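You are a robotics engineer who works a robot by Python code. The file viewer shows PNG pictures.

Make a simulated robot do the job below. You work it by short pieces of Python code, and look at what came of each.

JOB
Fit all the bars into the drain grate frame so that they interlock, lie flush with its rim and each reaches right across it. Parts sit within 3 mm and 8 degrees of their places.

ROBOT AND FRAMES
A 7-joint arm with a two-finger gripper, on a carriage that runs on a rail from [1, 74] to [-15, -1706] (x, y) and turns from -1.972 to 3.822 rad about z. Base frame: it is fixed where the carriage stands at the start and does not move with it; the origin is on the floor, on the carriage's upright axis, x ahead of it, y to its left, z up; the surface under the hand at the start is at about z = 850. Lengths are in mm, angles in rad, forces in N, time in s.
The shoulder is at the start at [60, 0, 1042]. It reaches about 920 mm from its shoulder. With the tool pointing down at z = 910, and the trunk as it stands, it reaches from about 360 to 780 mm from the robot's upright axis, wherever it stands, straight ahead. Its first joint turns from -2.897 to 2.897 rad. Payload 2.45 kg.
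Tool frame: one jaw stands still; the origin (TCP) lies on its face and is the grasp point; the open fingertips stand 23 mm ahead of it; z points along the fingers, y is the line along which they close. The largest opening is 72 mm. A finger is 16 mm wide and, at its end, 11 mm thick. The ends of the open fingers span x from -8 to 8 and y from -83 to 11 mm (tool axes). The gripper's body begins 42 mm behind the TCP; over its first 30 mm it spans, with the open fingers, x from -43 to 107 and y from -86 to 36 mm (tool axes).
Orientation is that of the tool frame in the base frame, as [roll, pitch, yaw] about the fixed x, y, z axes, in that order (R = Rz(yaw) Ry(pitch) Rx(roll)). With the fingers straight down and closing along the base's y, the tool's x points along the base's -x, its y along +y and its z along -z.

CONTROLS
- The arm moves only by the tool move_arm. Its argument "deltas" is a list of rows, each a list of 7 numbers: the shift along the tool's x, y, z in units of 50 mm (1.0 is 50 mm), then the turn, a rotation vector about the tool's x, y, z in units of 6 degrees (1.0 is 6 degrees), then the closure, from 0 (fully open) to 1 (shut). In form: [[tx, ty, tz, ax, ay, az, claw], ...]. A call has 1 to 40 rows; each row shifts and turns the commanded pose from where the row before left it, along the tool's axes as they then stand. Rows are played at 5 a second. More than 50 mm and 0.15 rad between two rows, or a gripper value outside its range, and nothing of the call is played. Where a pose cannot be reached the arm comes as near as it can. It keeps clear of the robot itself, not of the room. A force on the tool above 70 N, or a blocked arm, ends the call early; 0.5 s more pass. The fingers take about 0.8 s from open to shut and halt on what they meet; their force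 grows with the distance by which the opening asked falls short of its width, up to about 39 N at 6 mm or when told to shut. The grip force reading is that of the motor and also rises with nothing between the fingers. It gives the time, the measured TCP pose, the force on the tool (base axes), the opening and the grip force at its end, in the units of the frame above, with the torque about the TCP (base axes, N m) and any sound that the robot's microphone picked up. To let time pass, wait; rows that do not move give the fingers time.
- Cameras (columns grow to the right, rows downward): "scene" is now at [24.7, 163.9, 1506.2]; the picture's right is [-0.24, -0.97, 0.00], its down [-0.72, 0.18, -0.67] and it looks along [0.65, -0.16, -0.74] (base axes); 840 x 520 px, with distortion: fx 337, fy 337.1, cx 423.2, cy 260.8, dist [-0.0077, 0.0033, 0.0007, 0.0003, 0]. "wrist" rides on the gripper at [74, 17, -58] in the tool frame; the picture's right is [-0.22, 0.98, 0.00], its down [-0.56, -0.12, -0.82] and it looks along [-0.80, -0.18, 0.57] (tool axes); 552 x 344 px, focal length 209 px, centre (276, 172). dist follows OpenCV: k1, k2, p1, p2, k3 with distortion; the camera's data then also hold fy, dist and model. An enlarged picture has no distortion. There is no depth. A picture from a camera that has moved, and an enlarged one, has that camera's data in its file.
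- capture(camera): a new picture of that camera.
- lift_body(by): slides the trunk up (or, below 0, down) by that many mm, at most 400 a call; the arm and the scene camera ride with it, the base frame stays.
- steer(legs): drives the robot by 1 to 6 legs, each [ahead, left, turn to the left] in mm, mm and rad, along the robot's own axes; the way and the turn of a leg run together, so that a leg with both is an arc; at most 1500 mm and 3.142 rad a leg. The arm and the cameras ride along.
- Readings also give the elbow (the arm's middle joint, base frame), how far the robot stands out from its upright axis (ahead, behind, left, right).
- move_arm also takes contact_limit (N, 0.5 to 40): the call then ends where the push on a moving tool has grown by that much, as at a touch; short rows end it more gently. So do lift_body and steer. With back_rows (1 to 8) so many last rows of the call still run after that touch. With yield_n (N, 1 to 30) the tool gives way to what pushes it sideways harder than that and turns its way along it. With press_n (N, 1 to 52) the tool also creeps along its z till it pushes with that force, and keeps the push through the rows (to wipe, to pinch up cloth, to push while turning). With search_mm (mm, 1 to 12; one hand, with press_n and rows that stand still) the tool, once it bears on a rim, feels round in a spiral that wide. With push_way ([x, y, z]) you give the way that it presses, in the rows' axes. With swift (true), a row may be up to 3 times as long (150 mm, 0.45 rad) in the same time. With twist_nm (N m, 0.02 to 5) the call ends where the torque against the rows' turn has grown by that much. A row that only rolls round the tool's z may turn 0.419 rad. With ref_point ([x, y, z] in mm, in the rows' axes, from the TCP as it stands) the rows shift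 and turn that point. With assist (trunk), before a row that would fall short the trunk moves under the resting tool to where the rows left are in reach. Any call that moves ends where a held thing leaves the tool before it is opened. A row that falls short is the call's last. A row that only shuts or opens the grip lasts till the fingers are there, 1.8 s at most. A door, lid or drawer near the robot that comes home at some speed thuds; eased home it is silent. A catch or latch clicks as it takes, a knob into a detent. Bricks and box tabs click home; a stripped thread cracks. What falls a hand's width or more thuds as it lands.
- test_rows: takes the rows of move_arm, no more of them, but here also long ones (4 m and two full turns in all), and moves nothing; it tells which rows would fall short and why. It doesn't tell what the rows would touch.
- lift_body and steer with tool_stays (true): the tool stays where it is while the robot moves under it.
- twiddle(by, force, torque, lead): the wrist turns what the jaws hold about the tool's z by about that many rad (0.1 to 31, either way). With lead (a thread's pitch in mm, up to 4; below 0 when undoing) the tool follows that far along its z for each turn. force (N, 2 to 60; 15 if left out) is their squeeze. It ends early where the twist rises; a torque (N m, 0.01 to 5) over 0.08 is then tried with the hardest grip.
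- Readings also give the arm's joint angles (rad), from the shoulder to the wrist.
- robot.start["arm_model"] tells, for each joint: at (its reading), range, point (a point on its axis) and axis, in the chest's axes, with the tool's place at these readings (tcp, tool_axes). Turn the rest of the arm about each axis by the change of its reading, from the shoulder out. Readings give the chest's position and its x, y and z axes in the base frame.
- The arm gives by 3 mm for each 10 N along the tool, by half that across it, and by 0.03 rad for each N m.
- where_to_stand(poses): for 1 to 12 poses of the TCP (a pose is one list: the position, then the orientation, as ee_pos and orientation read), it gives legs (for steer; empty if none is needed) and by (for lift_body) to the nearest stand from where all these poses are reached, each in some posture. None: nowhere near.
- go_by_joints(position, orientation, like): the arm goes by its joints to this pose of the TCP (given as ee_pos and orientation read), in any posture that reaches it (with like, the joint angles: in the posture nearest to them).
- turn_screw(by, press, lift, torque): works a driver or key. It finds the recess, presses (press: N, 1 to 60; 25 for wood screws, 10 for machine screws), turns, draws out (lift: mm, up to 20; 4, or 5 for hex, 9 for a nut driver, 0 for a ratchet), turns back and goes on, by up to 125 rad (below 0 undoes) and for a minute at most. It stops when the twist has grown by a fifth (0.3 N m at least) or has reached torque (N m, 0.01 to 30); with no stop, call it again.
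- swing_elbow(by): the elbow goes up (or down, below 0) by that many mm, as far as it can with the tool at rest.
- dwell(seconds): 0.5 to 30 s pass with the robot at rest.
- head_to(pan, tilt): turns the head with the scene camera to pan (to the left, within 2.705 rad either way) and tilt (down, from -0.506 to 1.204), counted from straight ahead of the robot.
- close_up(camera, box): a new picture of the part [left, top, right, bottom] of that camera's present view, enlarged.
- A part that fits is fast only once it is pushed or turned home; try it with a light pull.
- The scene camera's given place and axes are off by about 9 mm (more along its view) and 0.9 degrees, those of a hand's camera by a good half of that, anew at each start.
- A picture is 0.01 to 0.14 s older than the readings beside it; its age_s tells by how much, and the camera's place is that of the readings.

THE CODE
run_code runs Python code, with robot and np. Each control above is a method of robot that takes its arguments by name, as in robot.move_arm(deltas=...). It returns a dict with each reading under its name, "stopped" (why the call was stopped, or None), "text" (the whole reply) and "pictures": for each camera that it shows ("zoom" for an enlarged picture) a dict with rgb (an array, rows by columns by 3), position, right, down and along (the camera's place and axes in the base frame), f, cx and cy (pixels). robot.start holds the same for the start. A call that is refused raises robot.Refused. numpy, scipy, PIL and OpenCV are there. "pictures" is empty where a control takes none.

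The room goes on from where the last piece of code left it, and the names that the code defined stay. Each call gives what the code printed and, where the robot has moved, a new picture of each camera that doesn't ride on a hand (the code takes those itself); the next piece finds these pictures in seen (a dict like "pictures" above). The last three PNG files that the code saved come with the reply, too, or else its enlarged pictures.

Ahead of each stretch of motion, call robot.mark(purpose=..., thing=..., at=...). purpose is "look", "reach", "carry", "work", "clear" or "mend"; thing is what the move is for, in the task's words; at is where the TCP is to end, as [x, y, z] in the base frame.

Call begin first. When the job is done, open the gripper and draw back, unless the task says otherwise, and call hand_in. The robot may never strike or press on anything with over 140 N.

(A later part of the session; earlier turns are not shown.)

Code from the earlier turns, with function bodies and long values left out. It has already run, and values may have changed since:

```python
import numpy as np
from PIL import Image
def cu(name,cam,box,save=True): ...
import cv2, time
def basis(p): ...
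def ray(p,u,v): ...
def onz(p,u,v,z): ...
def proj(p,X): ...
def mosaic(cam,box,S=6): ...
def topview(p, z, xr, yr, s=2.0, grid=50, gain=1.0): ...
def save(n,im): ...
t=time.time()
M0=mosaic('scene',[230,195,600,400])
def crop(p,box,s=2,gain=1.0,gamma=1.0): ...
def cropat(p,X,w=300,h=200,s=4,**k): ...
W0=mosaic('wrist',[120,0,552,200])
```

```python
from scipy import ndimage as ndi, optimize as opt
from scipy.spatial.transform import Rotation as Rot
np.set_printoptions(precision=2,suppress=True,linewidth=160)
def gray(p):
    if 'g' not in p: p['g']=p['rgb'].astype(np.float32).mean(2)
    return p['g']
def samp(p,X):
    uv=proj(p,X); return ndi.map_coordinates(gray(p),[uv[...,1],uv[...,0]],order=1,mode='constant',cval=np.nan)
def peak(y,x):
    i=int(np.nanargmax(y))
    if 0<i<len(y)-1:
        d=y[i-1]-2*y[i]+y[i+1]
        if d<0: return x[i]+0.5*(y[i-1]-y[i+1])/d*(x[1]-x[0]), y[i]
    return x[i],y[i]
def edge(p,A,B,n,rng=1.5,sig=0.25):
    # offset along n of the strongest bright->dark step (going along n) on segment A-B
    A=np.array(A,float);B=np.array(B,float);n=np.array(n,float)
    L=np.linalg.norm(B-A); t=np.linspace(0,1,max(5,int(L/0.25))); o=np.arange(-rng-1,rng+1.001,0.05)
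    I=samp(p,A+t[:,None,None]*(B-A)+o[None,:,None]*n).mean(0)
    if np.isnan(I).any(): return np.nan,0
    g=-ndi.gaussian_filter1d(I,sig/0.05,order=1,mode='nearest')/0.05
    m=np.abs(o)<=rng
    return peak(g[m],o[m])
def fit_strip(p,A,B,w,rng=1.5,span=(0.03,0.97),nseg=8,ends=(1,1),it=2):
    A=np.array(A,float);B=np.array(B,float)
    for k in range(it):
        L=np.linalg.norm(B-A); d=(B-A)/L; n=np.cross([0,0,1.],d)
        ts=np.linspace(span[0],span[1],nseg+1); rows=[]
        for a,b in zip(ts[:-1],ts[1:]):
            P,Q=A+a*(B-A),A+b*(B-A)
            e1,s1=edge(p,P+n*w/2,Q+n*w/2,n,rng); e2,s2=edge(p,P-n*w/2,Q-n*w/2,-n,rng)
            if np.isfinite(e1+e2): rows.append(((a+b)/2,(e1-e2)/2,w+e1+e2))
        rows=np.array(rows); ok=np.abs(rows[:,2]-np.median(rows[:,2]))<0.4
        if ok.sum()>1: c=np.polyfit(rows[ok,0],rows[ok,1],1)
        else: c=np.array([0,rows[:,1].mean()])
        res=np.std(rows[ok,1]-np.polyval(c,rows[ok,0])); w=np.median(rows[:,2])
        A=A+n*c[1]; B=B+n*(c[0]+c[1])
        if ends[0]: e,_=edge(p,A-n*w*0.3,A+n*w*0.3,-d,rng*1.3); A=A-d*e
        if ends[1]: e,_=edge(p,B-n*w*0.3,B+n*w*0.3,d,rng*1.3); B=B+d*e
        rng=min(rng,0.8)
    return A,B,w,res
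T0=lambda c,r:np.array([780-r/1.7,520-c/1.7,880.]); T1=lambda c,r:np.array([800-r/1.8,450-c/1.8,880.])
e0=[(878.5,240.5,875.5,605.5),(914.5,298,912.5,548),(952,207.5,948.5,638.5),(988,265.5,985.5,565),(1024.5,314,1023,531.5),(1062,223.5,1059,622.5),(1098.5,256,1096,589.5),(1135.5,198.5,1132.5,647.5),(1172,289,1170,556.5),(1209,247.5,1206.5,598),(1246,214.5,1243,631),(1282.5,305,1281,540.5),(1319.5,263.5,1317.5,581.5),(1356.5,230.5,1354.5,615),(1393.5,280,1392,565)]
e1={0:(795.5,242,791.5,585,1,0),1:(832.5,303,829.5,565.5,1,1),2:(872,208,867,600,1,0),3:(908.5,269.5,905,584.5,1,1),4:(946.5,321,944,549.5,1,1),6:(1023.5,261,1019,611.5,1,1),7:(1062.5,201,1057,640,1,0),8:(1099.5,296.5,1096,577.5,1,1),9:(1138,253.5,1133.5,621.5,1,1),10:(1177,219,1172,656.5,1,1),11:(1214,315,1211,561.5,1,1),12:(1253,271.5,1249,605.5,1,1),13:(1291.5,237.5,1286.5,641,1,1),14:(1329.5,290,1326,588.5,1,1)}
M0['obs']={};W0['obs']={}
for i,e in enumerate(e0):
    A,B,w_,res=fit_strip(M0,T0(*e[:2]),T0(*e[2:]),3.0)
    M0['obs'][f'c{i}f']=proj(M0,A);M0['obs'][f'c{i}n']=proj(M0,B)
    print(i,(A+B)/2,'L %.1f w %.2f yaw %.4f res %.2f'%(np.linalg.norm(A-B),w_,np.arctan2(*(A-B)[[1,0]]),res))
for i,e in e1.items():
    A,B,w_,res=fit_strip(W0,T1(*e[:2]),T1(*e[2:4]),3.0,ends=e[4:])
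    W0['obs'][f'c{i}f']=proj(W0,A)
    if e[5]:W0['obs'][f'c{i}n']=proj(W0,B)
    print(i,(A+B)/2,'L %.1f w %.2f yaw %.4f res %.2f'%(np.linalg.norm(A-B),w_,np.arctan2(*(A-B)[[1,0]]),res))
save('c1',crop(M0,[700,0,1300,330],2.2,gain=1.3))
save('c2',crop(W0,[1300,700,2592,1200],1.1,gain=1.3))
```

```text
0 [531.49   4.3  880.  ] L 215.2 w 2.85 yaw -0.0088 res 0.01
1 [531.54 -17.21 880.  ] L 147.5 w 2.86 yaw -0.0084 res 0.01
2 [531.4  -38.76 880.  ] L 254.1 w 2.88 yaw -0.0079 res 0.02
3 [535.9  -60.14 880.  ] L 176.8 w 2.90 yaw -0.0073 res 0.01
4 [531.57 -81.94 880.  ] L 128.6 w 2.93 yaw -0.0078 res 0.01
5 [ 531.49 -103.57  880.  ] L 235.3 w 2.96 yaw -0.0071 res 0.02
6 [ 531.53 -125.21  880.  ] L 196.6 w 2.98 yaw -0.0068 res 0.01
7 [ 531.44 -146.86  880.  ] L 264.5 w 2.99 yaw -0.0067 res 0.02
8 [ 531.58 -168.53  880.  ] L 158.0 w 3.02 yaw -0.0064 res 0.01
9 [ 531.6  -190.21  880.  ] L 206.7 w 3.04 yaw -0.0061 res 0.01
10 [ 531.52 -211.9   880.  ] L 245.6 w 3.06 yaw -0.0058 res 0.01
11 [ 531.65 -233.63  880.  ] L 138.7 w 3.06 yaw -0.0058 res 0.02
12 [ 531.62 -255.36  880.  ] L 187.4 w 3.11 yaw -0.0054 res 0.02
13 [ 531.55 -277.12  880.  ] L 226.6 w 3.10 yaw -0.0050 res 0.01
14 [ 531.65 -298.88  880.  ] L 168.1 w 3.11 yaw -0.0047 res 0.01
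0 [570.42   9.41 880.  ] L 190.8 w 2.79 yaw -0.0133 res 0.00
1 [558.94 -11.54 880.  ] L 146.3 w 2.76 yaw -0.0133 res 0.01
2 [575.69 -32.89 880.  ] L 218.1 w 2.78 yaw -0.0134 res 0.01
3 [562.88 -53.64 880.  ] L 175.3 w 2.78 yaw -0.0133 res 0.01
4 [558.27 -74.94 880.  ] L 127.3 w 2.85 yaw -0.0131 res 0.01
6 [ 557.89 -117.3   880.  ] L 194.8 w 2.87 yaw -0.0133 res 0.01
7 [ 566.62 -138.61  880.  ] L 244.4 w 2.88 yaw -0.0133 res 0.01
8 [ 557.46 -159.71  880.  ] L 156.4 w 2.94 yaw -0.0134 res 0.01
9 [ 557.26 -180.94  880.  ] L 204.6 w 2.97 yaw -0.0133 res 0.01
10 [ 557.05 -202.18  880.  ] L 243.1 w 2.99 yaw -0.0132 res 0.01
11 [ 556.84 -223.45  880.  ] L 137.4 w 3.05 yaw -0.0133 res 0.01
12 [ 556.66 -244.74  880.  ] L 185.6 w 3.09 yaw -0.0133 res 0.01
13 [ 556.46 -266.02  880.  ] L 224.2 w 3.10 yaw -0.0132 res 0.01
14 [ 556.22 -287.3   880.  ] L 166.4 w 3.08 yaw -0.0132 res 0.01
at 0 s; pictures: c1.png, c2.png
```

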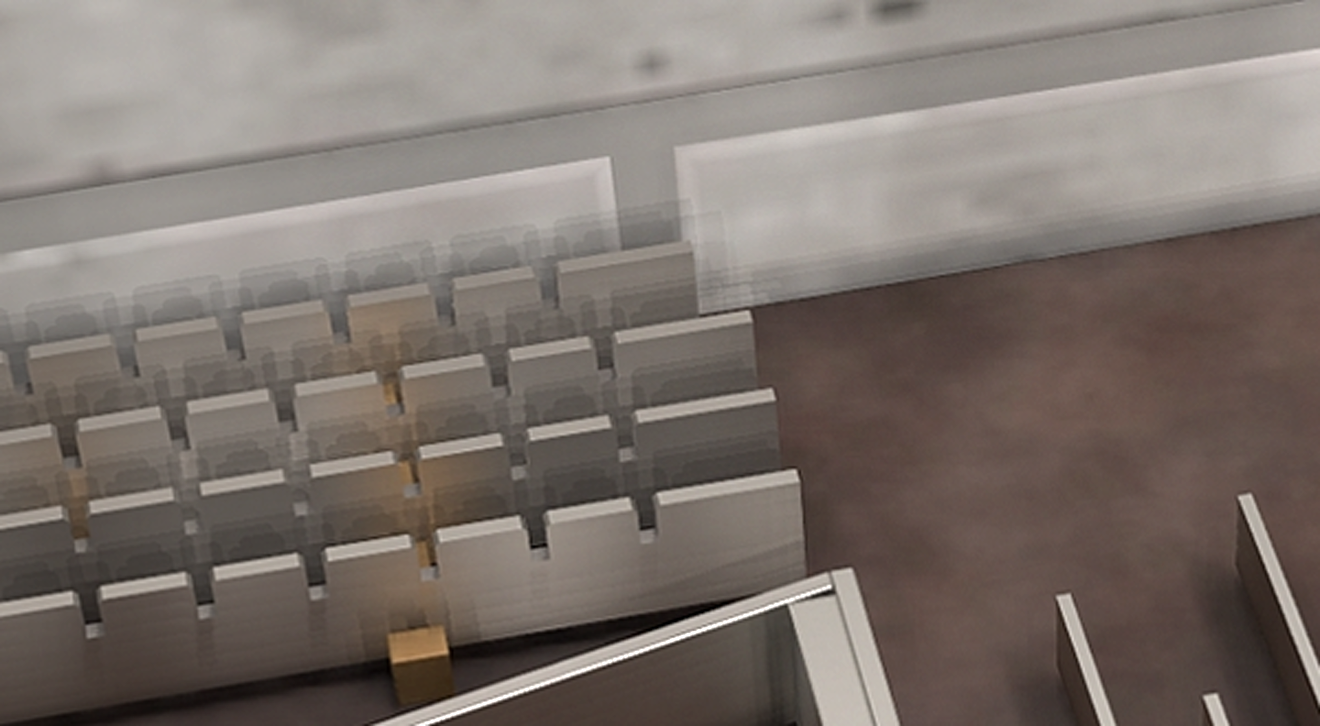

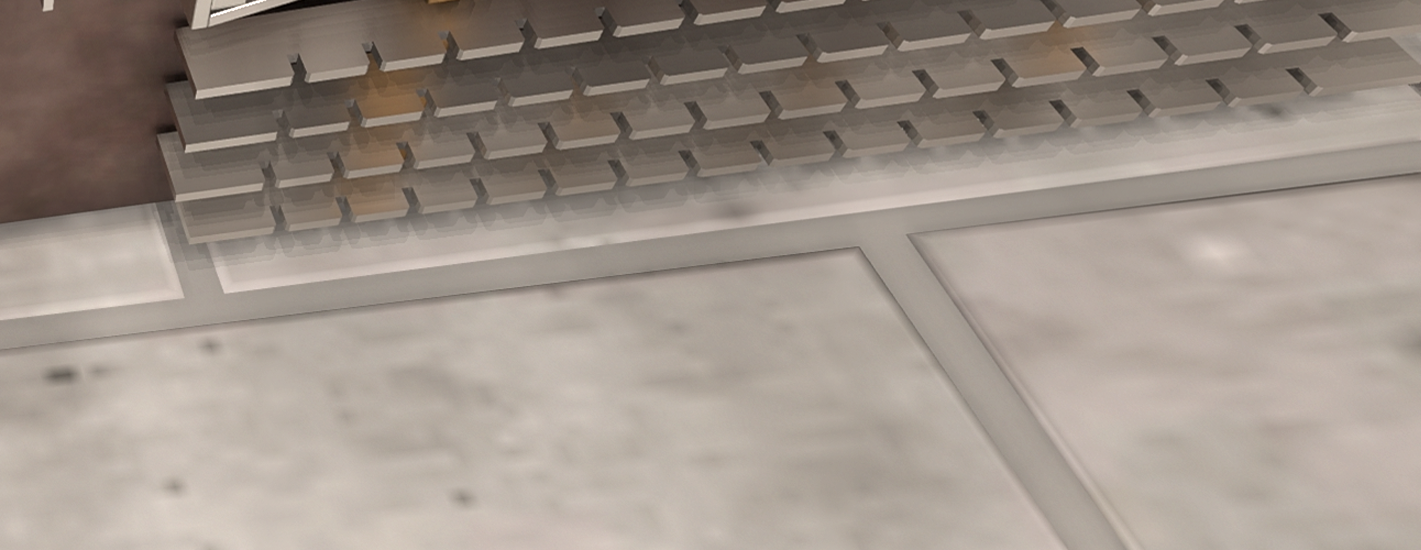

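```python
S1=lambda c,r:np.array([700+(c+.5)/2.2-.5,(r+.5)/2.2-.5]); S2=lambda c,r:np.array([1300+(c+.5)/1.1-.5,700+(r+.5)/1.1-.5])
man={'wl1':((610,157),(226,292)),'wl2':((675,146),(184,298)),'wl3':((652,62),(209,345)),'wl4':((893,8),(62,375)),
 'L0r':((797,475),(196,93)),'L1r':((773,394),(186,147)),'L2r':((751,316),(176,197)),'L3r':((690,246),(189,239))}
for k,(a,b) in man.items(): M0['obs'][k]=S1(*a); W0['obs'][k]=S2(*b)
def corr(p,c):
    # c: 3 shift (camera axes, mm), 3 rot (camera axes, rad)
    Bm=basis(p); U,_,Vt=np.linalg.svd(Bm); Bm=U@Vt
    B2=Rot.from_rotvec(c[3:6]).as_matrix().T@Bm
    q=dict(p); q['position']=np.array(p['position'],float)+Bm.T@c[:3]; q['right'],q['down'],q['along']=B2
    return q
def tri(views,k):
    A=np.zeros((3,3));b=np.zeros(3)
    for p in views:
        if k in p['obs']:
            d=ray(p,*p['obs'][k]); P=np.eye(3)-np.outer(d,d); A+=P; b+=P@p['position']
    return np.linalg.solve(A,b)
keys=[k for k in M0['obs'] if k in W0['obs']]
def resf(x):
    s=corr(M0,x[:6]); w=corr(W0,x[6:12]); r=[x[:3]/6,x[3:6]/0.01,x[6:9]/3,x[9:12]/0.005]
    for k in keys:
        X=tri([s,w],k); sg=0.3 if k[0]=='c' else 1.0
        r+= [(proj(s,X)-s['obs'][k])/sg,(proj(w,X)-w['obs'][k])/sg]
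        if k[0]=='c': r.append([(X[2]-x[12])/0.1])
    return np.concatenate(r)
sol=opt.least_squares(resf,np.r_[np.zeros(12),880],x_scale=np.r_[[1]*3,[.002]*3,[1]*3,[.002]*3,1]); x=sol.x
print(x[:3],x[3:6]*1000,x[6:9],x[9:12]*1000,x[12],sol.cost)
print(np.sqrt(np.diag(np.linalg.inv(sol.jac.T@sol.jac))))
CS,CW=x[:6].copy(),x[6:12].copy()
s=corr(M0,CS); w=corr(W0,CW)
for k in keys: 
    if k[0]!='c' or k[:2] in('c0','c1'): print(k,tri([s,w],k))
# table edge
print(onz(w,*proj(W0,T1(1353,69)),850), onz(s,*proj(M0,T0(1413,68)),850), onz(s,*proj(M0,T0(145,73)),850))
W0['obs']['tc']=proj(W0,T1(1353,69)); M0['obs']['tc']=proj(M0,T0(1413,68)); print(tri([s,w],'tc'))
```

```text
[-9.73 -9.14  3.3 ] [  4.07 -11.46   9.74] [-2.47 -1.93 -1.44] [1.89 6.53 3.38] 861.7800174585965 18.803808408553525
[3.4  2.83 5.7  0.   0.   0.   2.73 2.68 2.96 0.   0.   0.   6.09]
c0f [679.07  13.56 861.87]
c1f [643.55  -8.33 861.76]
c1n [489.5   -6.78 861.79]
c10f [ 692.06 -209.13  861.74]
c10n [ 436.83 -206.64  861.78]
c11f [ 636.18 -230.78  861.88]
c11n [ 492.15 -229.42  861.79]
c12f [ 661.43 -253.41  861.63]
c12n [ 466.68 -251.41  861.81]
c13f [ 681.25 -275.71  861.81]
c13n [ 446.31 -273.62  861.57]
c14f [ 650.67 -297.65  861.79]
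c14n [ 476.3  -295.93  861.88]
wl1 [818.01  82.28 882.93]
wl2 [819.67  67.32 881.84]
wl3 [819.88  70.74 905.23]
wl4 [820.47  16.2  909.51]
L0r [717.35  61.39 872.07]
L1r [743.21  61.21 872.39]
L2r [769.14  60.77 872.65]
L3r [797.1   68.99 871.24]
[ 792.92 -319.32  850.  ] [ 793.41 -319.24  850.  ] [802.38 470.18 850.  ]
[ 799.69 -323.28  844.47]
at 0 s; pictures: none, as the robot has not moved
```

```python
def Rof(o): return Rot.from_euler('xyz',o).as_matrix()
def Rtool(yaw=0.,lean=0.,tilt=0.):
    # yaw 0: tool y = base +y ; lean about tool y ; tilt about tool x
    R0=np.array([[-1,0,0],[0,1,0],[0,0,-1.]])
    return Rot.from_euler('z',yaw).as_matrix()@R0@Rot.from_euler('x',tilt).as_matrix()@Rot.from_euler('y',lean).as_matrix()
def eul(R): return Rot.from_matrix(R).as_euler('xyz').tolist()
for X,lean,tilt in [([713,250,885],0,0),([740,250,885],0,0),([766,250,885],0,0),([766,250,885],.3,0),([792,258,885],0,0),([792,258,885],.3,0),([790,258,885],0,-.3)]:
    R=Rtool(-np.pi/2,lean,tilt)
    r=robot.where_to_stand(poses=[list(X)+eul(R)])
    print(X,lean,tilt,R[:,2],r['text'])
```

```text
[713, 250, 885] 0 0 [ 0.  0. -1.] legs: [[0.6, 71.0, 0.0]]
by: 0.0
[740, 250, 885] 0 0 [ 0.  0. -1.] legs: None
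by: None
[766, 250, 885] 0 0 [ 0.  0. -1.] legs: None
by: None
[766, 250, 885] 0.3 0 [-0.    0.3  -0.96] legs: None
by: None
[792, 258, 885] 0 0 [ 0.  0. -1.] legs: None
by: None
[792, 258, 885] 0.3 0 [-0.    0.3  -0.96] legs: None
by: None
[790, 258, 885] 0 -0.3 [ 0.3   0.   -0.96] legs: None
by: None
at 0 s; pictures: scene
```

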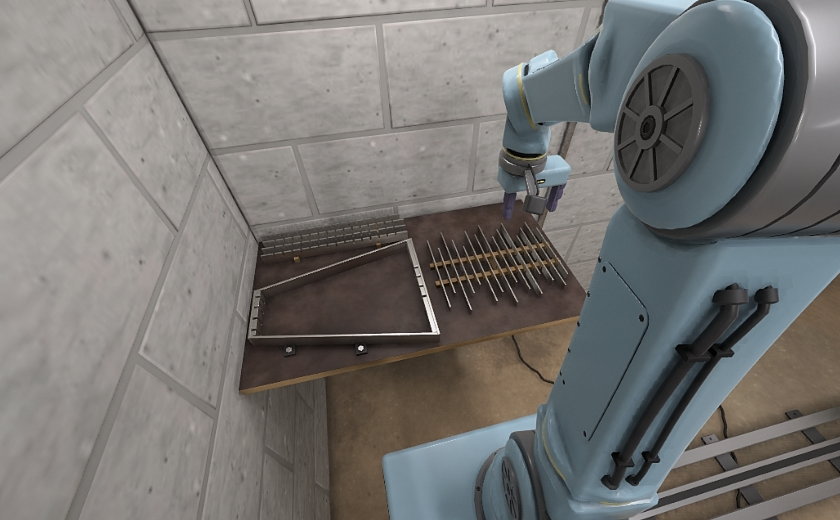

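```python
AM=robot.start['arm_model']; q0=np.array(AM['at']); AP=np.array(AM['point']); AA=np.array(AM['axis']); AA/=np.linalg.norm(AA,axis=1)[:,None]; QR=np.array(AM['range'])
def fk(q,pts=False):
    R=np.eye(3);t=np.zeros(3);P=[]
    for i in range(7):
        P.append(R@AP[i]+t)
        Ri=Rot.from_rotvec(AA[i]*(q[i]-q0[i])).as_matrix(); ti=AP[i]-Ri@AP[i]
        t=R@ti+t; R=R@Ri
    X=R@np.array(AM['tcp'])+t; RR=R@np.array(AM['tool_axes']).T
    return (X,RR,np.array(P)) if pts else (X,RR)
for q4 in [0.035,0.1,0.15,0.2,0.25,0.3,0.4,0.5,0.6,0.7]:
    q=q0.copy(); q[3]=q4; P=fk(q,True)[2]; print(q4,np.linalg.norm(P[5]-P[1]))
ST=dict(robot.start)
def pose(r=None):
    r=r or ST; return np.array(r['ee_pos'],float),Rof(r['orientation'])
def rows_from(P0,R0,seq):
    rows=[]
    for P,R,c in seq:
        rows.append([*(R0.T@(P-P0)/50),*(Rot.from_matrix(R0.T@R).as_rotvec()/np.radians(6)),c]); P0,R0=P,R
    return [[float(v) for v in r] for r in rows]
P0,R0=pose()
for X,lean,tilt in [([713,250,885],0,0),([740,250,885],0,0),([755,250,885],0,0),([766,250,885],0,0),([766,250,885],.3,0),([766,250,885],.5,0),([792,258,885],.5,0),([790,258,885],0,-.3)]:
    R=Rtool(-np.pi/2,lean,tilt); X=np.array(X,float)-[0,74,0]
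    rows=rows_from(P0,R0,[(np.array([600,150,1000.]),R,0),(X,R,0)])
    print(X,lean,tilt,robot.test_rows(deltas=rows)['text'])
```

```text
0.035 731.2403159578936
0.1 732.9352681095395
0.15 733.7189114337459
0.2 734.0496535824904
0.25 733.9272802168202
0.3 733.3518706397462
0.4 730.8437279782694
0.5 726.5317289071963
0.6 720.4270615317005
0.7 712.5455822583336
[713. 176. 885.] 0 0 every row is in reach
[740. 176. 885.] 0 0 every row is in reach
[755. 176. 885.] 0 0 every row is in reach
[766. 176. 885.] 0 0 every row is in reach
[766. 176. 885.] 0.3 0 every row is in reach
[766. 176. 885.] 0.5 0 every row is in reach
[792. 184. 885.] 0.5 0 every row is in reach
[790. 184. 885.] 0 -0.3 every row is in reach
at 0 s; pictures: scene
```

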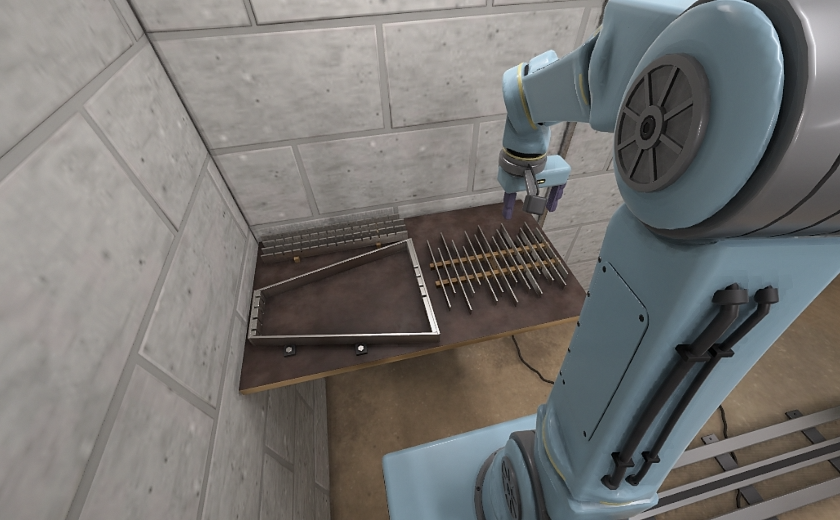

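```python
LOG=[]
def upd(r,tag=''):
    global ST
    ST=dict(r); LOG.append((tag,{k:v for k,v in r.items() if k not in('pictures',)}))
    print(tag,'t',r.get('time'),'pos',r.get('ee_pos'),'ori',r.get('orientation'),'F',r.get('wrist_force'),'M',r.get('moment'),'op',r.get('opening'),'ff',r.get('finger_force'),'stop',r.get('stopped'))
    return r
robot.mark(purpose='reach',thing='first long bar',at=[713,250,885])
r=upd(robot.steer(legs=[[0.6,71.0,0.0]]),'steer'); print(r['text'])
W0['ee']=pose(robot.start)
M1=mosaic('scene',[260,190,640,400]); W1=mosaic('wrist',[70,0,552,200]); W1['ee']=pose()
print(M1['position'],M1['right'],M1['down'],W1['position'],W1['right'],W1['down'])
save('t0',topview(corr(M1,CS),868,(350,850),(-330,520),1.7))
save('t1',topview(corr(W1,CW),868,(400,850),(-330,520),1.7))
```

```text
steer t 1.4 pos [433.5, -11.8, 1152.8] ori [3.141, 0.0, 3.141] F [0.2, 0.2, 0.7] M [0.03, 0.01, -0.03] op 72.1 ff 0.0 stop None
time: 1.4
ee_pos: [433.5, -11.8, 1152.8]
orientation: [3.141, 0.0, 3.141]
wrist_force: [0.2, 0.2, 0.7]
moment: [0.03, 0.01, -0.03]
opening: 72.1
finger_force: 0.0
joint angles: [0.152, 0.087, -0.066, 1.943, -0.361, 1.311, -0.586]
elbow: [135.4, 57.3, 1440.5]
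trunk travel left (down, up): [-525.0, 65.0]
robot x, y, heading: [1.7, 68.8, 0.001]
stands out: [495.0, 228.0, 225.0, 1987.0]
chest position: [0.5, 69.2, 1042.0]
chest axes: [[1.0, -0.0017, 0.0], [0.0017, 1.0, 0.0002], [0.0, -0.0002, 1.0]]
head pan, tilt: [-0.239, 0.84]
[  26.   233.4 1506.2] [-0.24 -0.97 -0.  ] [-0.72  0.18 -0.67] [ 360.     5.5 1211.7] [ 0.22  0.98 -0.  ] [ 0.56 -0.13  0.82]
at 1 s; pictures: scene, t0.png, t1.png
```

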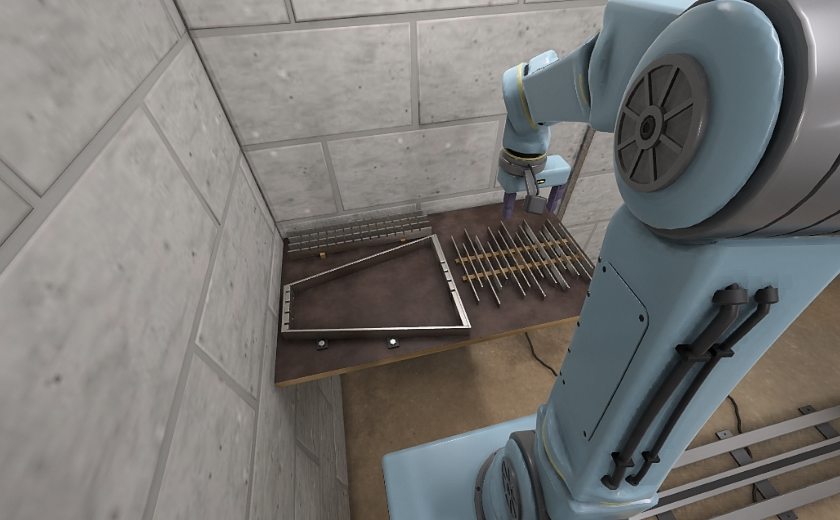

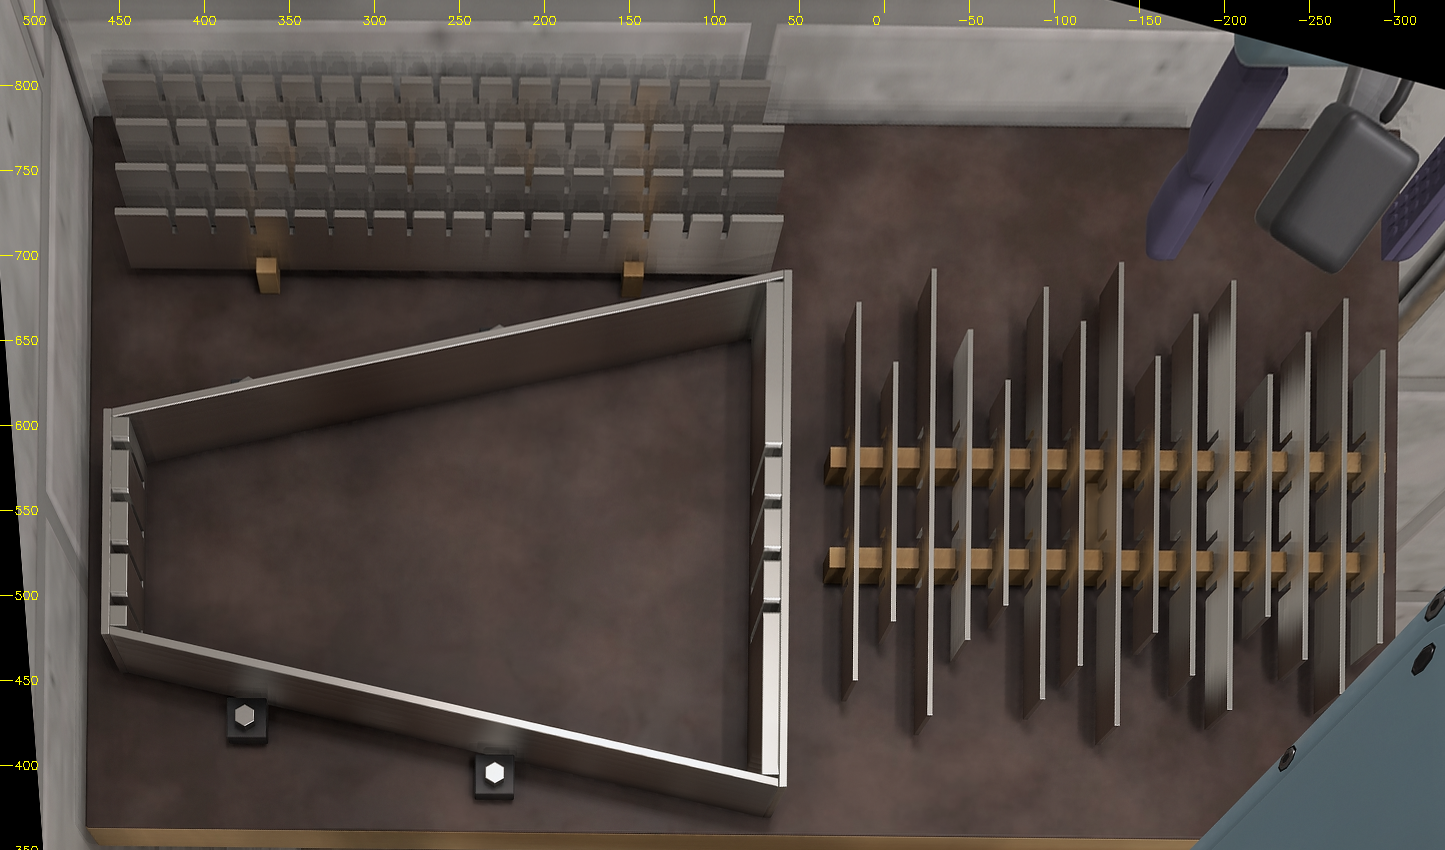

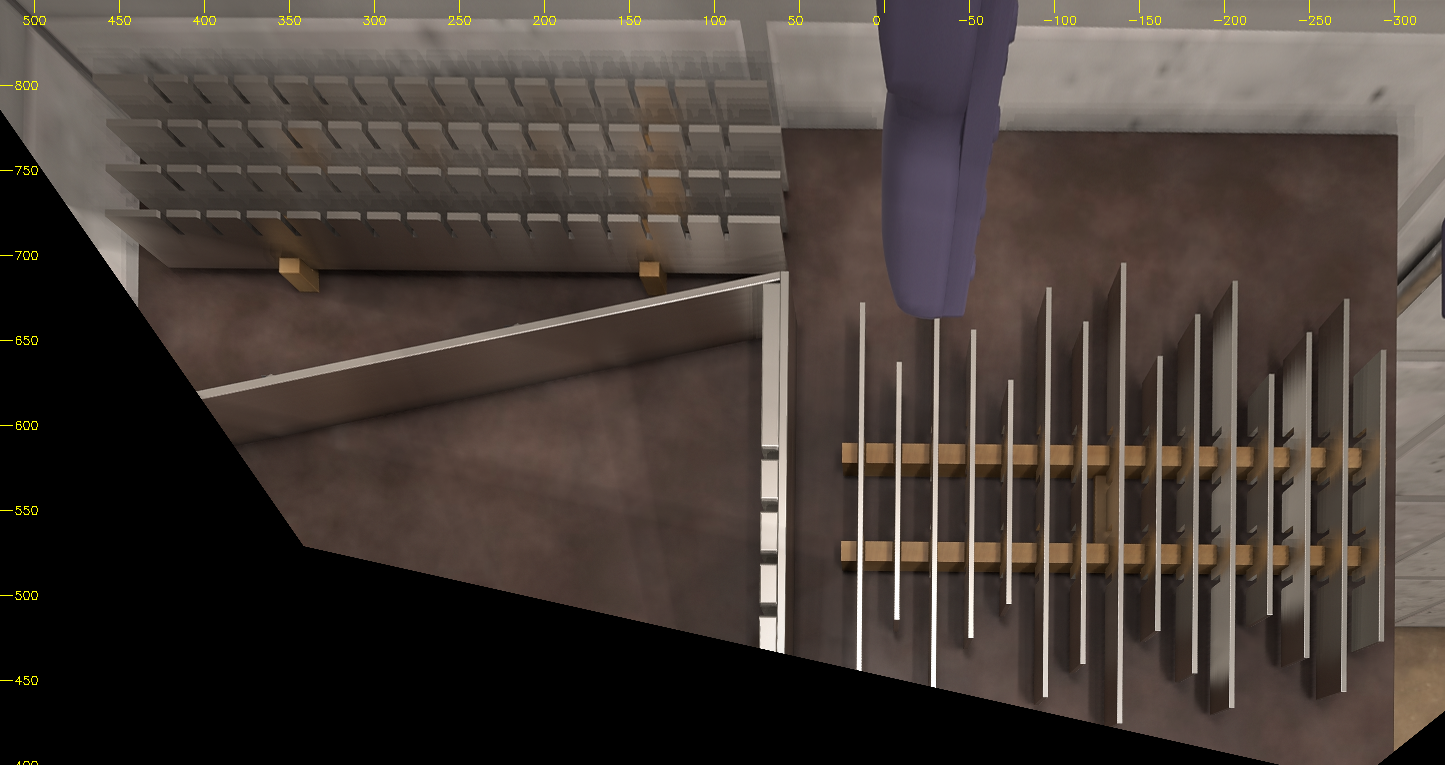

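```python
from scipy.spatial.transform import Slerp
def clo(op): return float(np.clip(1-op/72.,0,1))
def gen(P0,R0,c0,wps,v=40.,w=0.12,ease=2.5,rad=40.,vend=None):
    # wps: list of (P,R,c[,corner radius]); returns list of (P,R,c) per row
    Ps=[np.array(P0,float)]+[np.array(a[0],float) for a in wps]; Rs=[R0]+[a[1] for a in wps]; cs=[c0]+[a[2] for a in wps]
    n=len(wps); U=np.linspace(0,n,n*200+1)
    P=np.stack([np.interp(U,np.arange(n+1),[p[k] for p in Ps]) for k in range(3)],1); UU=U.copy()
    for i in range(1,n):
        r=wps[i-1][3] if len(wps[i-1])>3 else rad
        la=np.linalg.norm(Ps[i]-Ps[i-1]); lb=np.linalg.norm(Ps[i+1]-Ps[i])
        if la<1e-3 or lb<1e-3 or r<=0: continue
        a=min(r/la,0.5); b=min(r/lb,0.5); m=(U>=i-a)&(U<=i+b); t=np.where(U[m]<i,0.5*(U[m]-(i-a))/a,0.5+0.5*(U[m]-i)/b)[:,None]
        A=Ps[i]+(Ps[i-1]-Ps[i])*a; B=Ps[i]+(Ps[i+1]-Ps[i])*b
        P[m]=(1-t)**2*A+2*t*(1-t)*Ps[i]+t**2*B
    sl=Slerp(np.arange(n+1),Rot.from_matrix(np.array(Rs))); RR=sl(U)
    dth=(RR[:-1].inv()*RR[1:]).magnitude(); dp=np.linalg.norm(np.diff(P,axis=0),axis=1)
    vv=np.array([ (wps[min(int(u),n-1)][4] if len(wps[min(int(u),n-1)])>4 else v) for u in U[:-1]],float)
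    ds=np.maximum(np.maximum(dp/vv,dth/w),1e-9); s=np.r_[0,np.cumsum(ds)]; S=s[-1]
    e=min(ease,max(np.sqrt(S*ease),1e-3)); N=max(1,int(np.ceil(S+e))); t=np.linspace(0,1,400); sp=np.minimum(1,np.minimum(t,1-t)*N/min(e,N/2)+1e-3); prof=np.cumsum(sp); prof=(prof-prof[0])/(prof[-1]-prof[0])
    out=[]
    for k in range(1,N+1):
        u=np.interp(np.interp(k/N,t,prof)*S,s,U) if k<N else n
        out.append((np.array([np.interp(u,U,P[:,j]) for j in range(3)]),sl([u]).as_matrix()[0],float(np.interp(u,np.arange(n+1),cs))))
    return out
CMD=[np.array([433.4,-11.3,1152.8]),Rtool(0.0015),0.0]
def run(seq,tag='',test=False,**kw):
    rows=rows_from(CMD[0],CMD[1],seq)
    if test: print(len(rows),robot.test_rows(deltas=rows)['text']); return
    r=robot.move_arm(deltas=rows,**kw); upd(r,tag)
    if r['stopped'] is None: CMD[:]=[seq[-1][0].copy(),seq[-1][1].copy(),seq[-1][2]]
    else:
        P,R=pose(); CMD[:]=[P,R,seq[-1][2]]; print(r['text'])
    P,R=pose(); print('   rows',len(rows),'meas-cmd',P-seq[-1][0],'rot mrad',Rot.from_matrix(R@seq[-1][1].T).as_rotvec()*1000,'q',r['joint angles'])
    return r
def go(wps,tag='',test=False,v=40.,w=0.12,ease=2.5,rad=40.,**kw):
    return run(gen(CMD[0],CMD[1],CMD[2],wps,v=v,w=w,ease=ease,rad=rad),tag,test,**kw)
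YL=-np.pi/2-0.011
robot.mark(purpose='reach',thing='first long bar',at=[713,255,882])
r=go([([650,230,1010],Rtool(YL),clo(12))],'to long rack'); print(r['text'])
W2=mosaic('wrist',[0,0,552,230]); W2['ee']=pose()
save('w',cv2.resize(W2['rgb'],None,fx=0.45,fy=0.45,interpolation=cv2.INTER_AREA))
save('t1',topview(corr(W2,CW),868,(350,850),(-330,300),1.7))
```

```text
to long rack t 4.9 pos [651.4, 232.7, 1008.9] ori [-3.141, 0.005, 1.559] F [0.3, 0.1, 0.6] M [-0.03, 0.01, 0.0] op 12.9 ff 0.0 stop None
   rows 16 meas-cmd [ 1.4  2.7 -1.1] rot mrad [-4.99  0.65 -0.8 ] q [-0.405, 0.775, -0.244, 1.299, -0.169, 1.286, 1.361]
time: 4.9
ee_pos: [651.4, 232.7, 1008.9]
orientation: [-3.141, 0.005, 1.559]
wrist_force: [0.3, 0.1, 0.6]
moment: [-0.03, 0.01, 0.0]
opening: 12.9
finger_force: 0.0
joint angles: [-0.405, 0.775, -0.244, 1.299, -0.169, 1.286, 1.361]
elbow: [350.7, 184.7, 1305.2]
joints allow a turn about the tool's z of: [3.142, -4.887]
trunk travel left (down, up): [-525.0, 65.0]
robot x, y, heading: [1.8, 69.2, 0.001]
stands out: [702.0, 228.0, 270.0, 1987.0]
chest position: [1.7, 69.8, 1042.1]
chest axes: [[1.0, -0.0017, 0.0001], [0.0017, 1.0, -0.0001], [-0.0001, 0.0001, 1.0]]
head pan, tilt: [-0.239, 0.84]
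at 5 s; pictures: scene, w.png, t1.png
```

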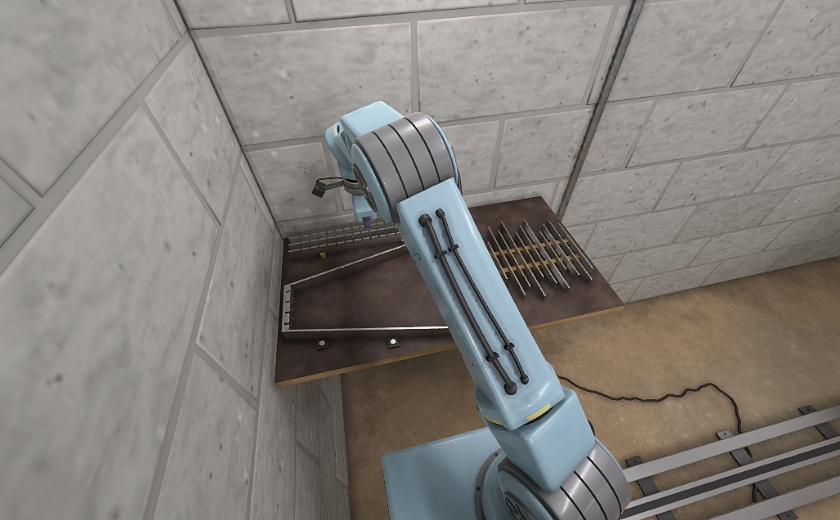

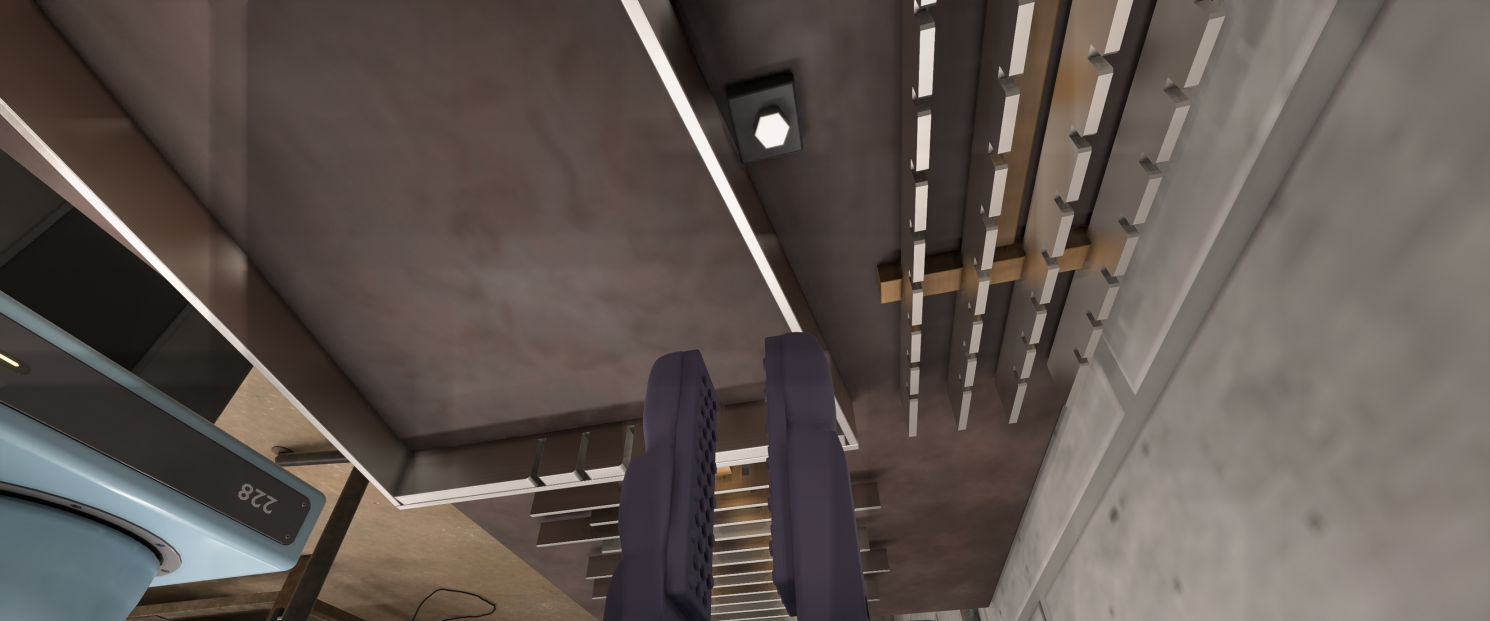

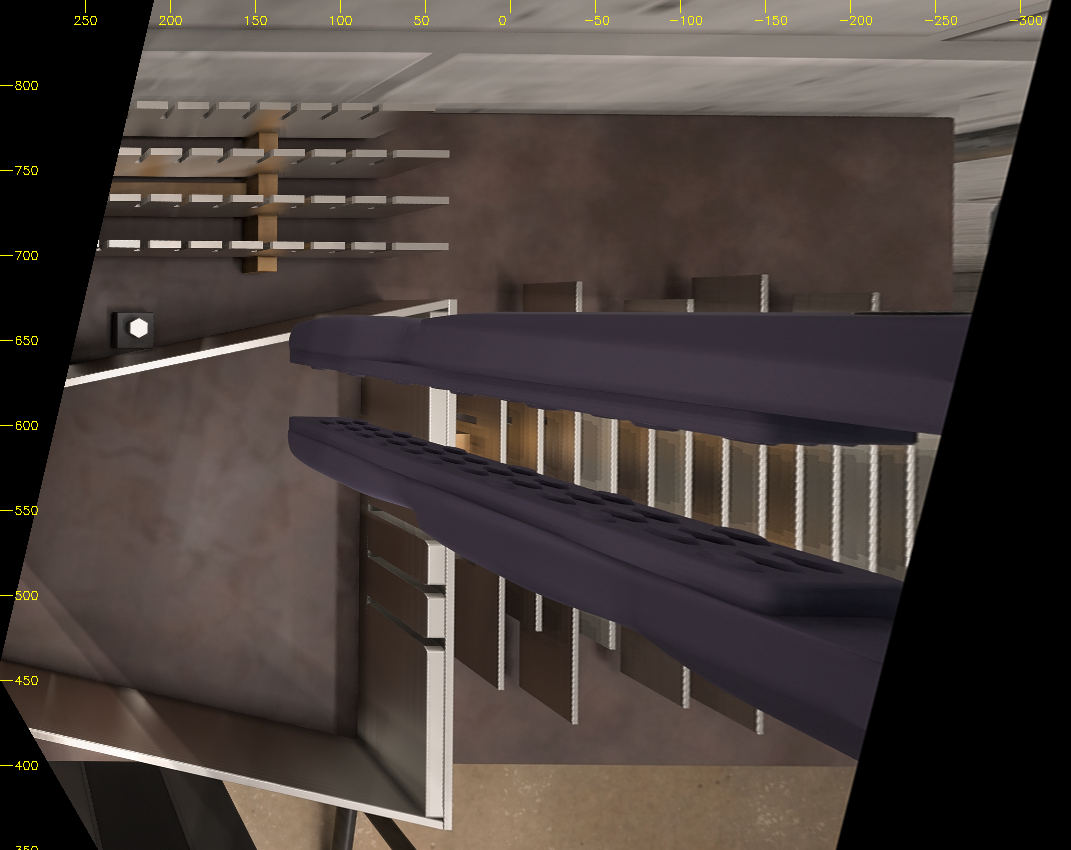

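```python
def TV(p,c,top,left,z=868,s=1.7):
    q=corr(p,c); return lambda col,row: proj(q,[top-row/s,left-col/s,z])
a=TV(M1,CS,850,520); b=TV(W1,CW,850,520); c=TV(W2,CW,850,300)
M1['obs']={'Fwf':a(791.5,270.5),'Fwn':a(786,786),'L0r':a(783,218),'L1r':a(783.5,173.5),'L2r':a(783.5,129),'L3r':a(769.5,83),'tc':a(1399,130)}
W1['obs']={'Fwf':b(788.5,271.5),'L0r':b(780,220),'L1r':b(780,175),'L2r':b(780.5,130),'L3r':b(767,84),'tc':b(1397,135)}
W2['obs']={'Fwf':c(456,300),'Fwn':c(451,829),'L0r':c(449,246.5),'L1r':c(449,200.5),'L2r':c(449,154),'L3r':c(434,108),'tc':c(953,118),
 'c0n':c(500.5,689),'c1n':c(538.5,630.5),'c2n':c(574.5,723.5),'c2f':c(579,282),'c7f':c(764,275),'c7n':c(759.5,733),'c5n':c(685.5,707),'c3n':c(611.5,649),
 'wl1':np.array([1135,393])/.45,'wl2':np.array([1124,412])/.45}
M0['obs']['Fwf']=proj(M0,T0(811.5,211)); M0['obs']['Fwn']=proj(M0,T0(806.5,709.5)); W0['obs']['Fwf']=proj(W0,T1(717,211))
for p,f,pts in[(M1,a,{'c0f':(858.5,302.5),'c0n':(855,680),'c7f':(1121.5,262.5),'c7n':(1117,725.5),'c14f':(1383,350),'c14n':(1380,643)}),(W1,b,{'c0f':(862.5,302.5),'c7f':(1123.5,263),'c7n':(1119.5,723),'c14f':(1384,350),'c14n':(1381.5,641)})]:
    for k,v in pts.items(): p['obs'][k]=f(*v)
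V=[M0,M1,W0,W1,W2]
for p in V: p['cam']='s' if p is M0 or p is M1 else 'w'
keys=sorted({k for p in V for k in p['obs'] if sum(k in q['obs'] for q in V)>1})
def views(x): return [corr(p,(x[:6] if p['cam']=='s' else x[6:12])+x[13+6*i:19+6*i]) for i,p in enumerate(V)]
def resf(x):
    vs=views(x); r=[x[:3]/6,x[3:6]/0.01,x[6:9]/3,x[9:12]/0.005,x[13:]/np.tile([.5]*3+[.0005]*3,len(V))]
    for k in keys:
        X=tri(vs,k)
        for p in vs:
            if k in p['obs']: r.append((proj(p,X)-p['obs'][k])/(0.4 if(k[0]=='c' and p['rgb'] is M0['rgb'] or k[0]=='c' and p['rgb'] is W0['rgb']) else 1.5))
        if k[0]=='c': r.append([(X[2]-x[12])/0.1])
    return np.concatenate(r)
sol=opt.least_squares(resf,np.r_[CS,CW,868,np.zeros(6*len(V))],x_scale='jac',loss='soft_l1',f_scale=2); x=sol.x
print(x[:3],x[3:6]*1000,x[6:9],x[9:12]*1000,x[12],sol.cost); print(x[13:].reshape(-1,6)*[1,1,1,1e3,1e3,1e3])
print(np.sqrt(np.diag(np.linalg.inv(sol.jac.T@sol.jac)))[:13])
vs=views(x)
for k in keys: 
    if k[0]!='c' or k[:2] in('c0','c7'): X=tri(vs,k); print(k,X,[round(float(np.linalg.norm(proj(p,X)-p['obs'][k])),1) for p in vs if k in p['obs']])
CS,CW=x[:6].copy(),x[6:12].copy(); X0=x.copy()
```

```text
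[-2.19 -5.36  3.93] [  4.27 -12.95   7.72] [-5.9  -4.62 -9.33] [1.22 8.23 1.75] 870.4506622745189 39.56331686225751
[[-0.23  0.13 -0.25  0.05  0.11 -0.01]
 [ 0.21 -0.16  0.27 -0.04 -0.14  0.03]
 [-0.2  -0.2  -0.71  0.51  0.02 -0.1 ]
 [ 0.06  0.01  0.83 -0.04  0.27  0.09]
 [ 0.01  0.08 -0.2  -0.44 -0.22  0.02]]
[2.83 2.95 3.95 0.   0.   0.   1.45 3.32 2.5  0.   0.   0.   4.12]
Fwf [672.26  53.19 880.07] [1.0, 0.2, 0.8, 1.7, 0.5]
Fwn [375.7   55.58 880.27] [0.9, 0.9, 0.1]
L0r [701.82  58.32 880.47] [0.3, 0.3, 1.0, 0.6, 1.3]
L1r [727.51  58.25 880.47] [0.5, 0.3, 0.7, 1.0, 1.3]
L2r [753.55  58.04 880.21] [1.0, 0.3, 0.3, 1.0, 1.5]
L3r [779.77  66.03 879.99] [0.3, 0.5, 1.0, 0.6, 0.3]
c0f [663.91  11.31 870.44] [0.4, 0.6, 0.7, 1.0]
c0n [443.23  12.88 870.48] [0.1, 0.1, 0.1]
c7f [ 687.65 -142.01  870.4 ] [0.3, 0.5, 0.5, 0.8, 0.0]
c7n [ 417.3  -140.12  870.36] [0.3, 0.2, 0.7, 0.4]
tc [ 794.7  -325.93  844.51] [1.7, 0.7, 0.7, 1.2, 1.7]
wl1 [803.75  79.45 888.62] [1.8, 1.7, 1.7]
wl2 [803.81  64.56 888.46] [1.0, 1.2, 2.4]
wl3 [802.19  67.66 913.1 ] [0.5, 0.6]
wl4 [802.9   14.08 917.32] [0.6, 0.6]
at 5 s; pictures: none, as the robot has not moved
```

```python
def toolcam(p,c,P=None,R=None):
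    # camera in the tool frame (nominal mount + correction)
    q=dict(p); q['position']=np.array([74,17,-58.]); 
    Bm=BT; q['right'],q['down'],q['along']=Bm
    return corr(q,c)
for p in (W0,W1,W2):
    P,R=p['ee']; print(R.T@(p['position']-P)); print(np.round(basis(p)@R,4).tolist())
BT=np.mean([basis(p)@p['ee'][1] for p in (W0,W1,W2)],0)
def mark(im,p,X,box,s,col):
    for u,v in np.atleast_2d(proj(p,X)):
        c=(int(round((u-box[0]+.5)*s-.5)),int(round((v-box[1]+.5)*s-.5))); cv2.drawMarker(im,c,col,cv2.MARKER_CROSS,9,1)
    return im
pts=lambda op:[[8,0,23],[-8,0,23],[8,11,23],[8,-op,23],[-8,-op,23],[8,-op-11,23],[8,0,0],[8,-op,0]]
box=[0,700,1250,1200]; im=crop(W0,box,1.2,gain=1.8); mark(im,toolcam(W0,CW),pts(72.1),box,1.2,(0,255,0)); mark(im,toolcam(W0,np.zeros(6)),pts(72.1),box,1.2,(255,0,0)); save('c1',im)
box=[1300,700,2000,1380]; im=crop(W2,box,1.7,gain=1.8); mark(im,toolcam(W2,CW),pts(12.9),box,1.7,(0,255,0)); mark(im,toolcam(W2,np.zeros(6)),pts(12.9),box,1.7,(255,0,0)); save('c2',im)
```

```text
[ 73.67  16.35 -56.99]
[[-0.22, 0.9755, -0.0001], [-0.5595, -0.1263, -0.8192], [-0.7992, -0.18, 0.5735]]
[ 73.51  17.29 -58.89]
[[-0.2195, 0.9756, 0.0007], [-0.5611, -0.1258, -0.8182], [-0.7981, -0.1801, 0.5751]]
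[ 73.41  17.   -58.58]
[[-0.216, 0.9764, -0.001], [-0.561, -0.1249, -0.8184], [-0.7992, -0.1762, 0.5748]]
at 5 s; pictures: c1.png, c2.png
```

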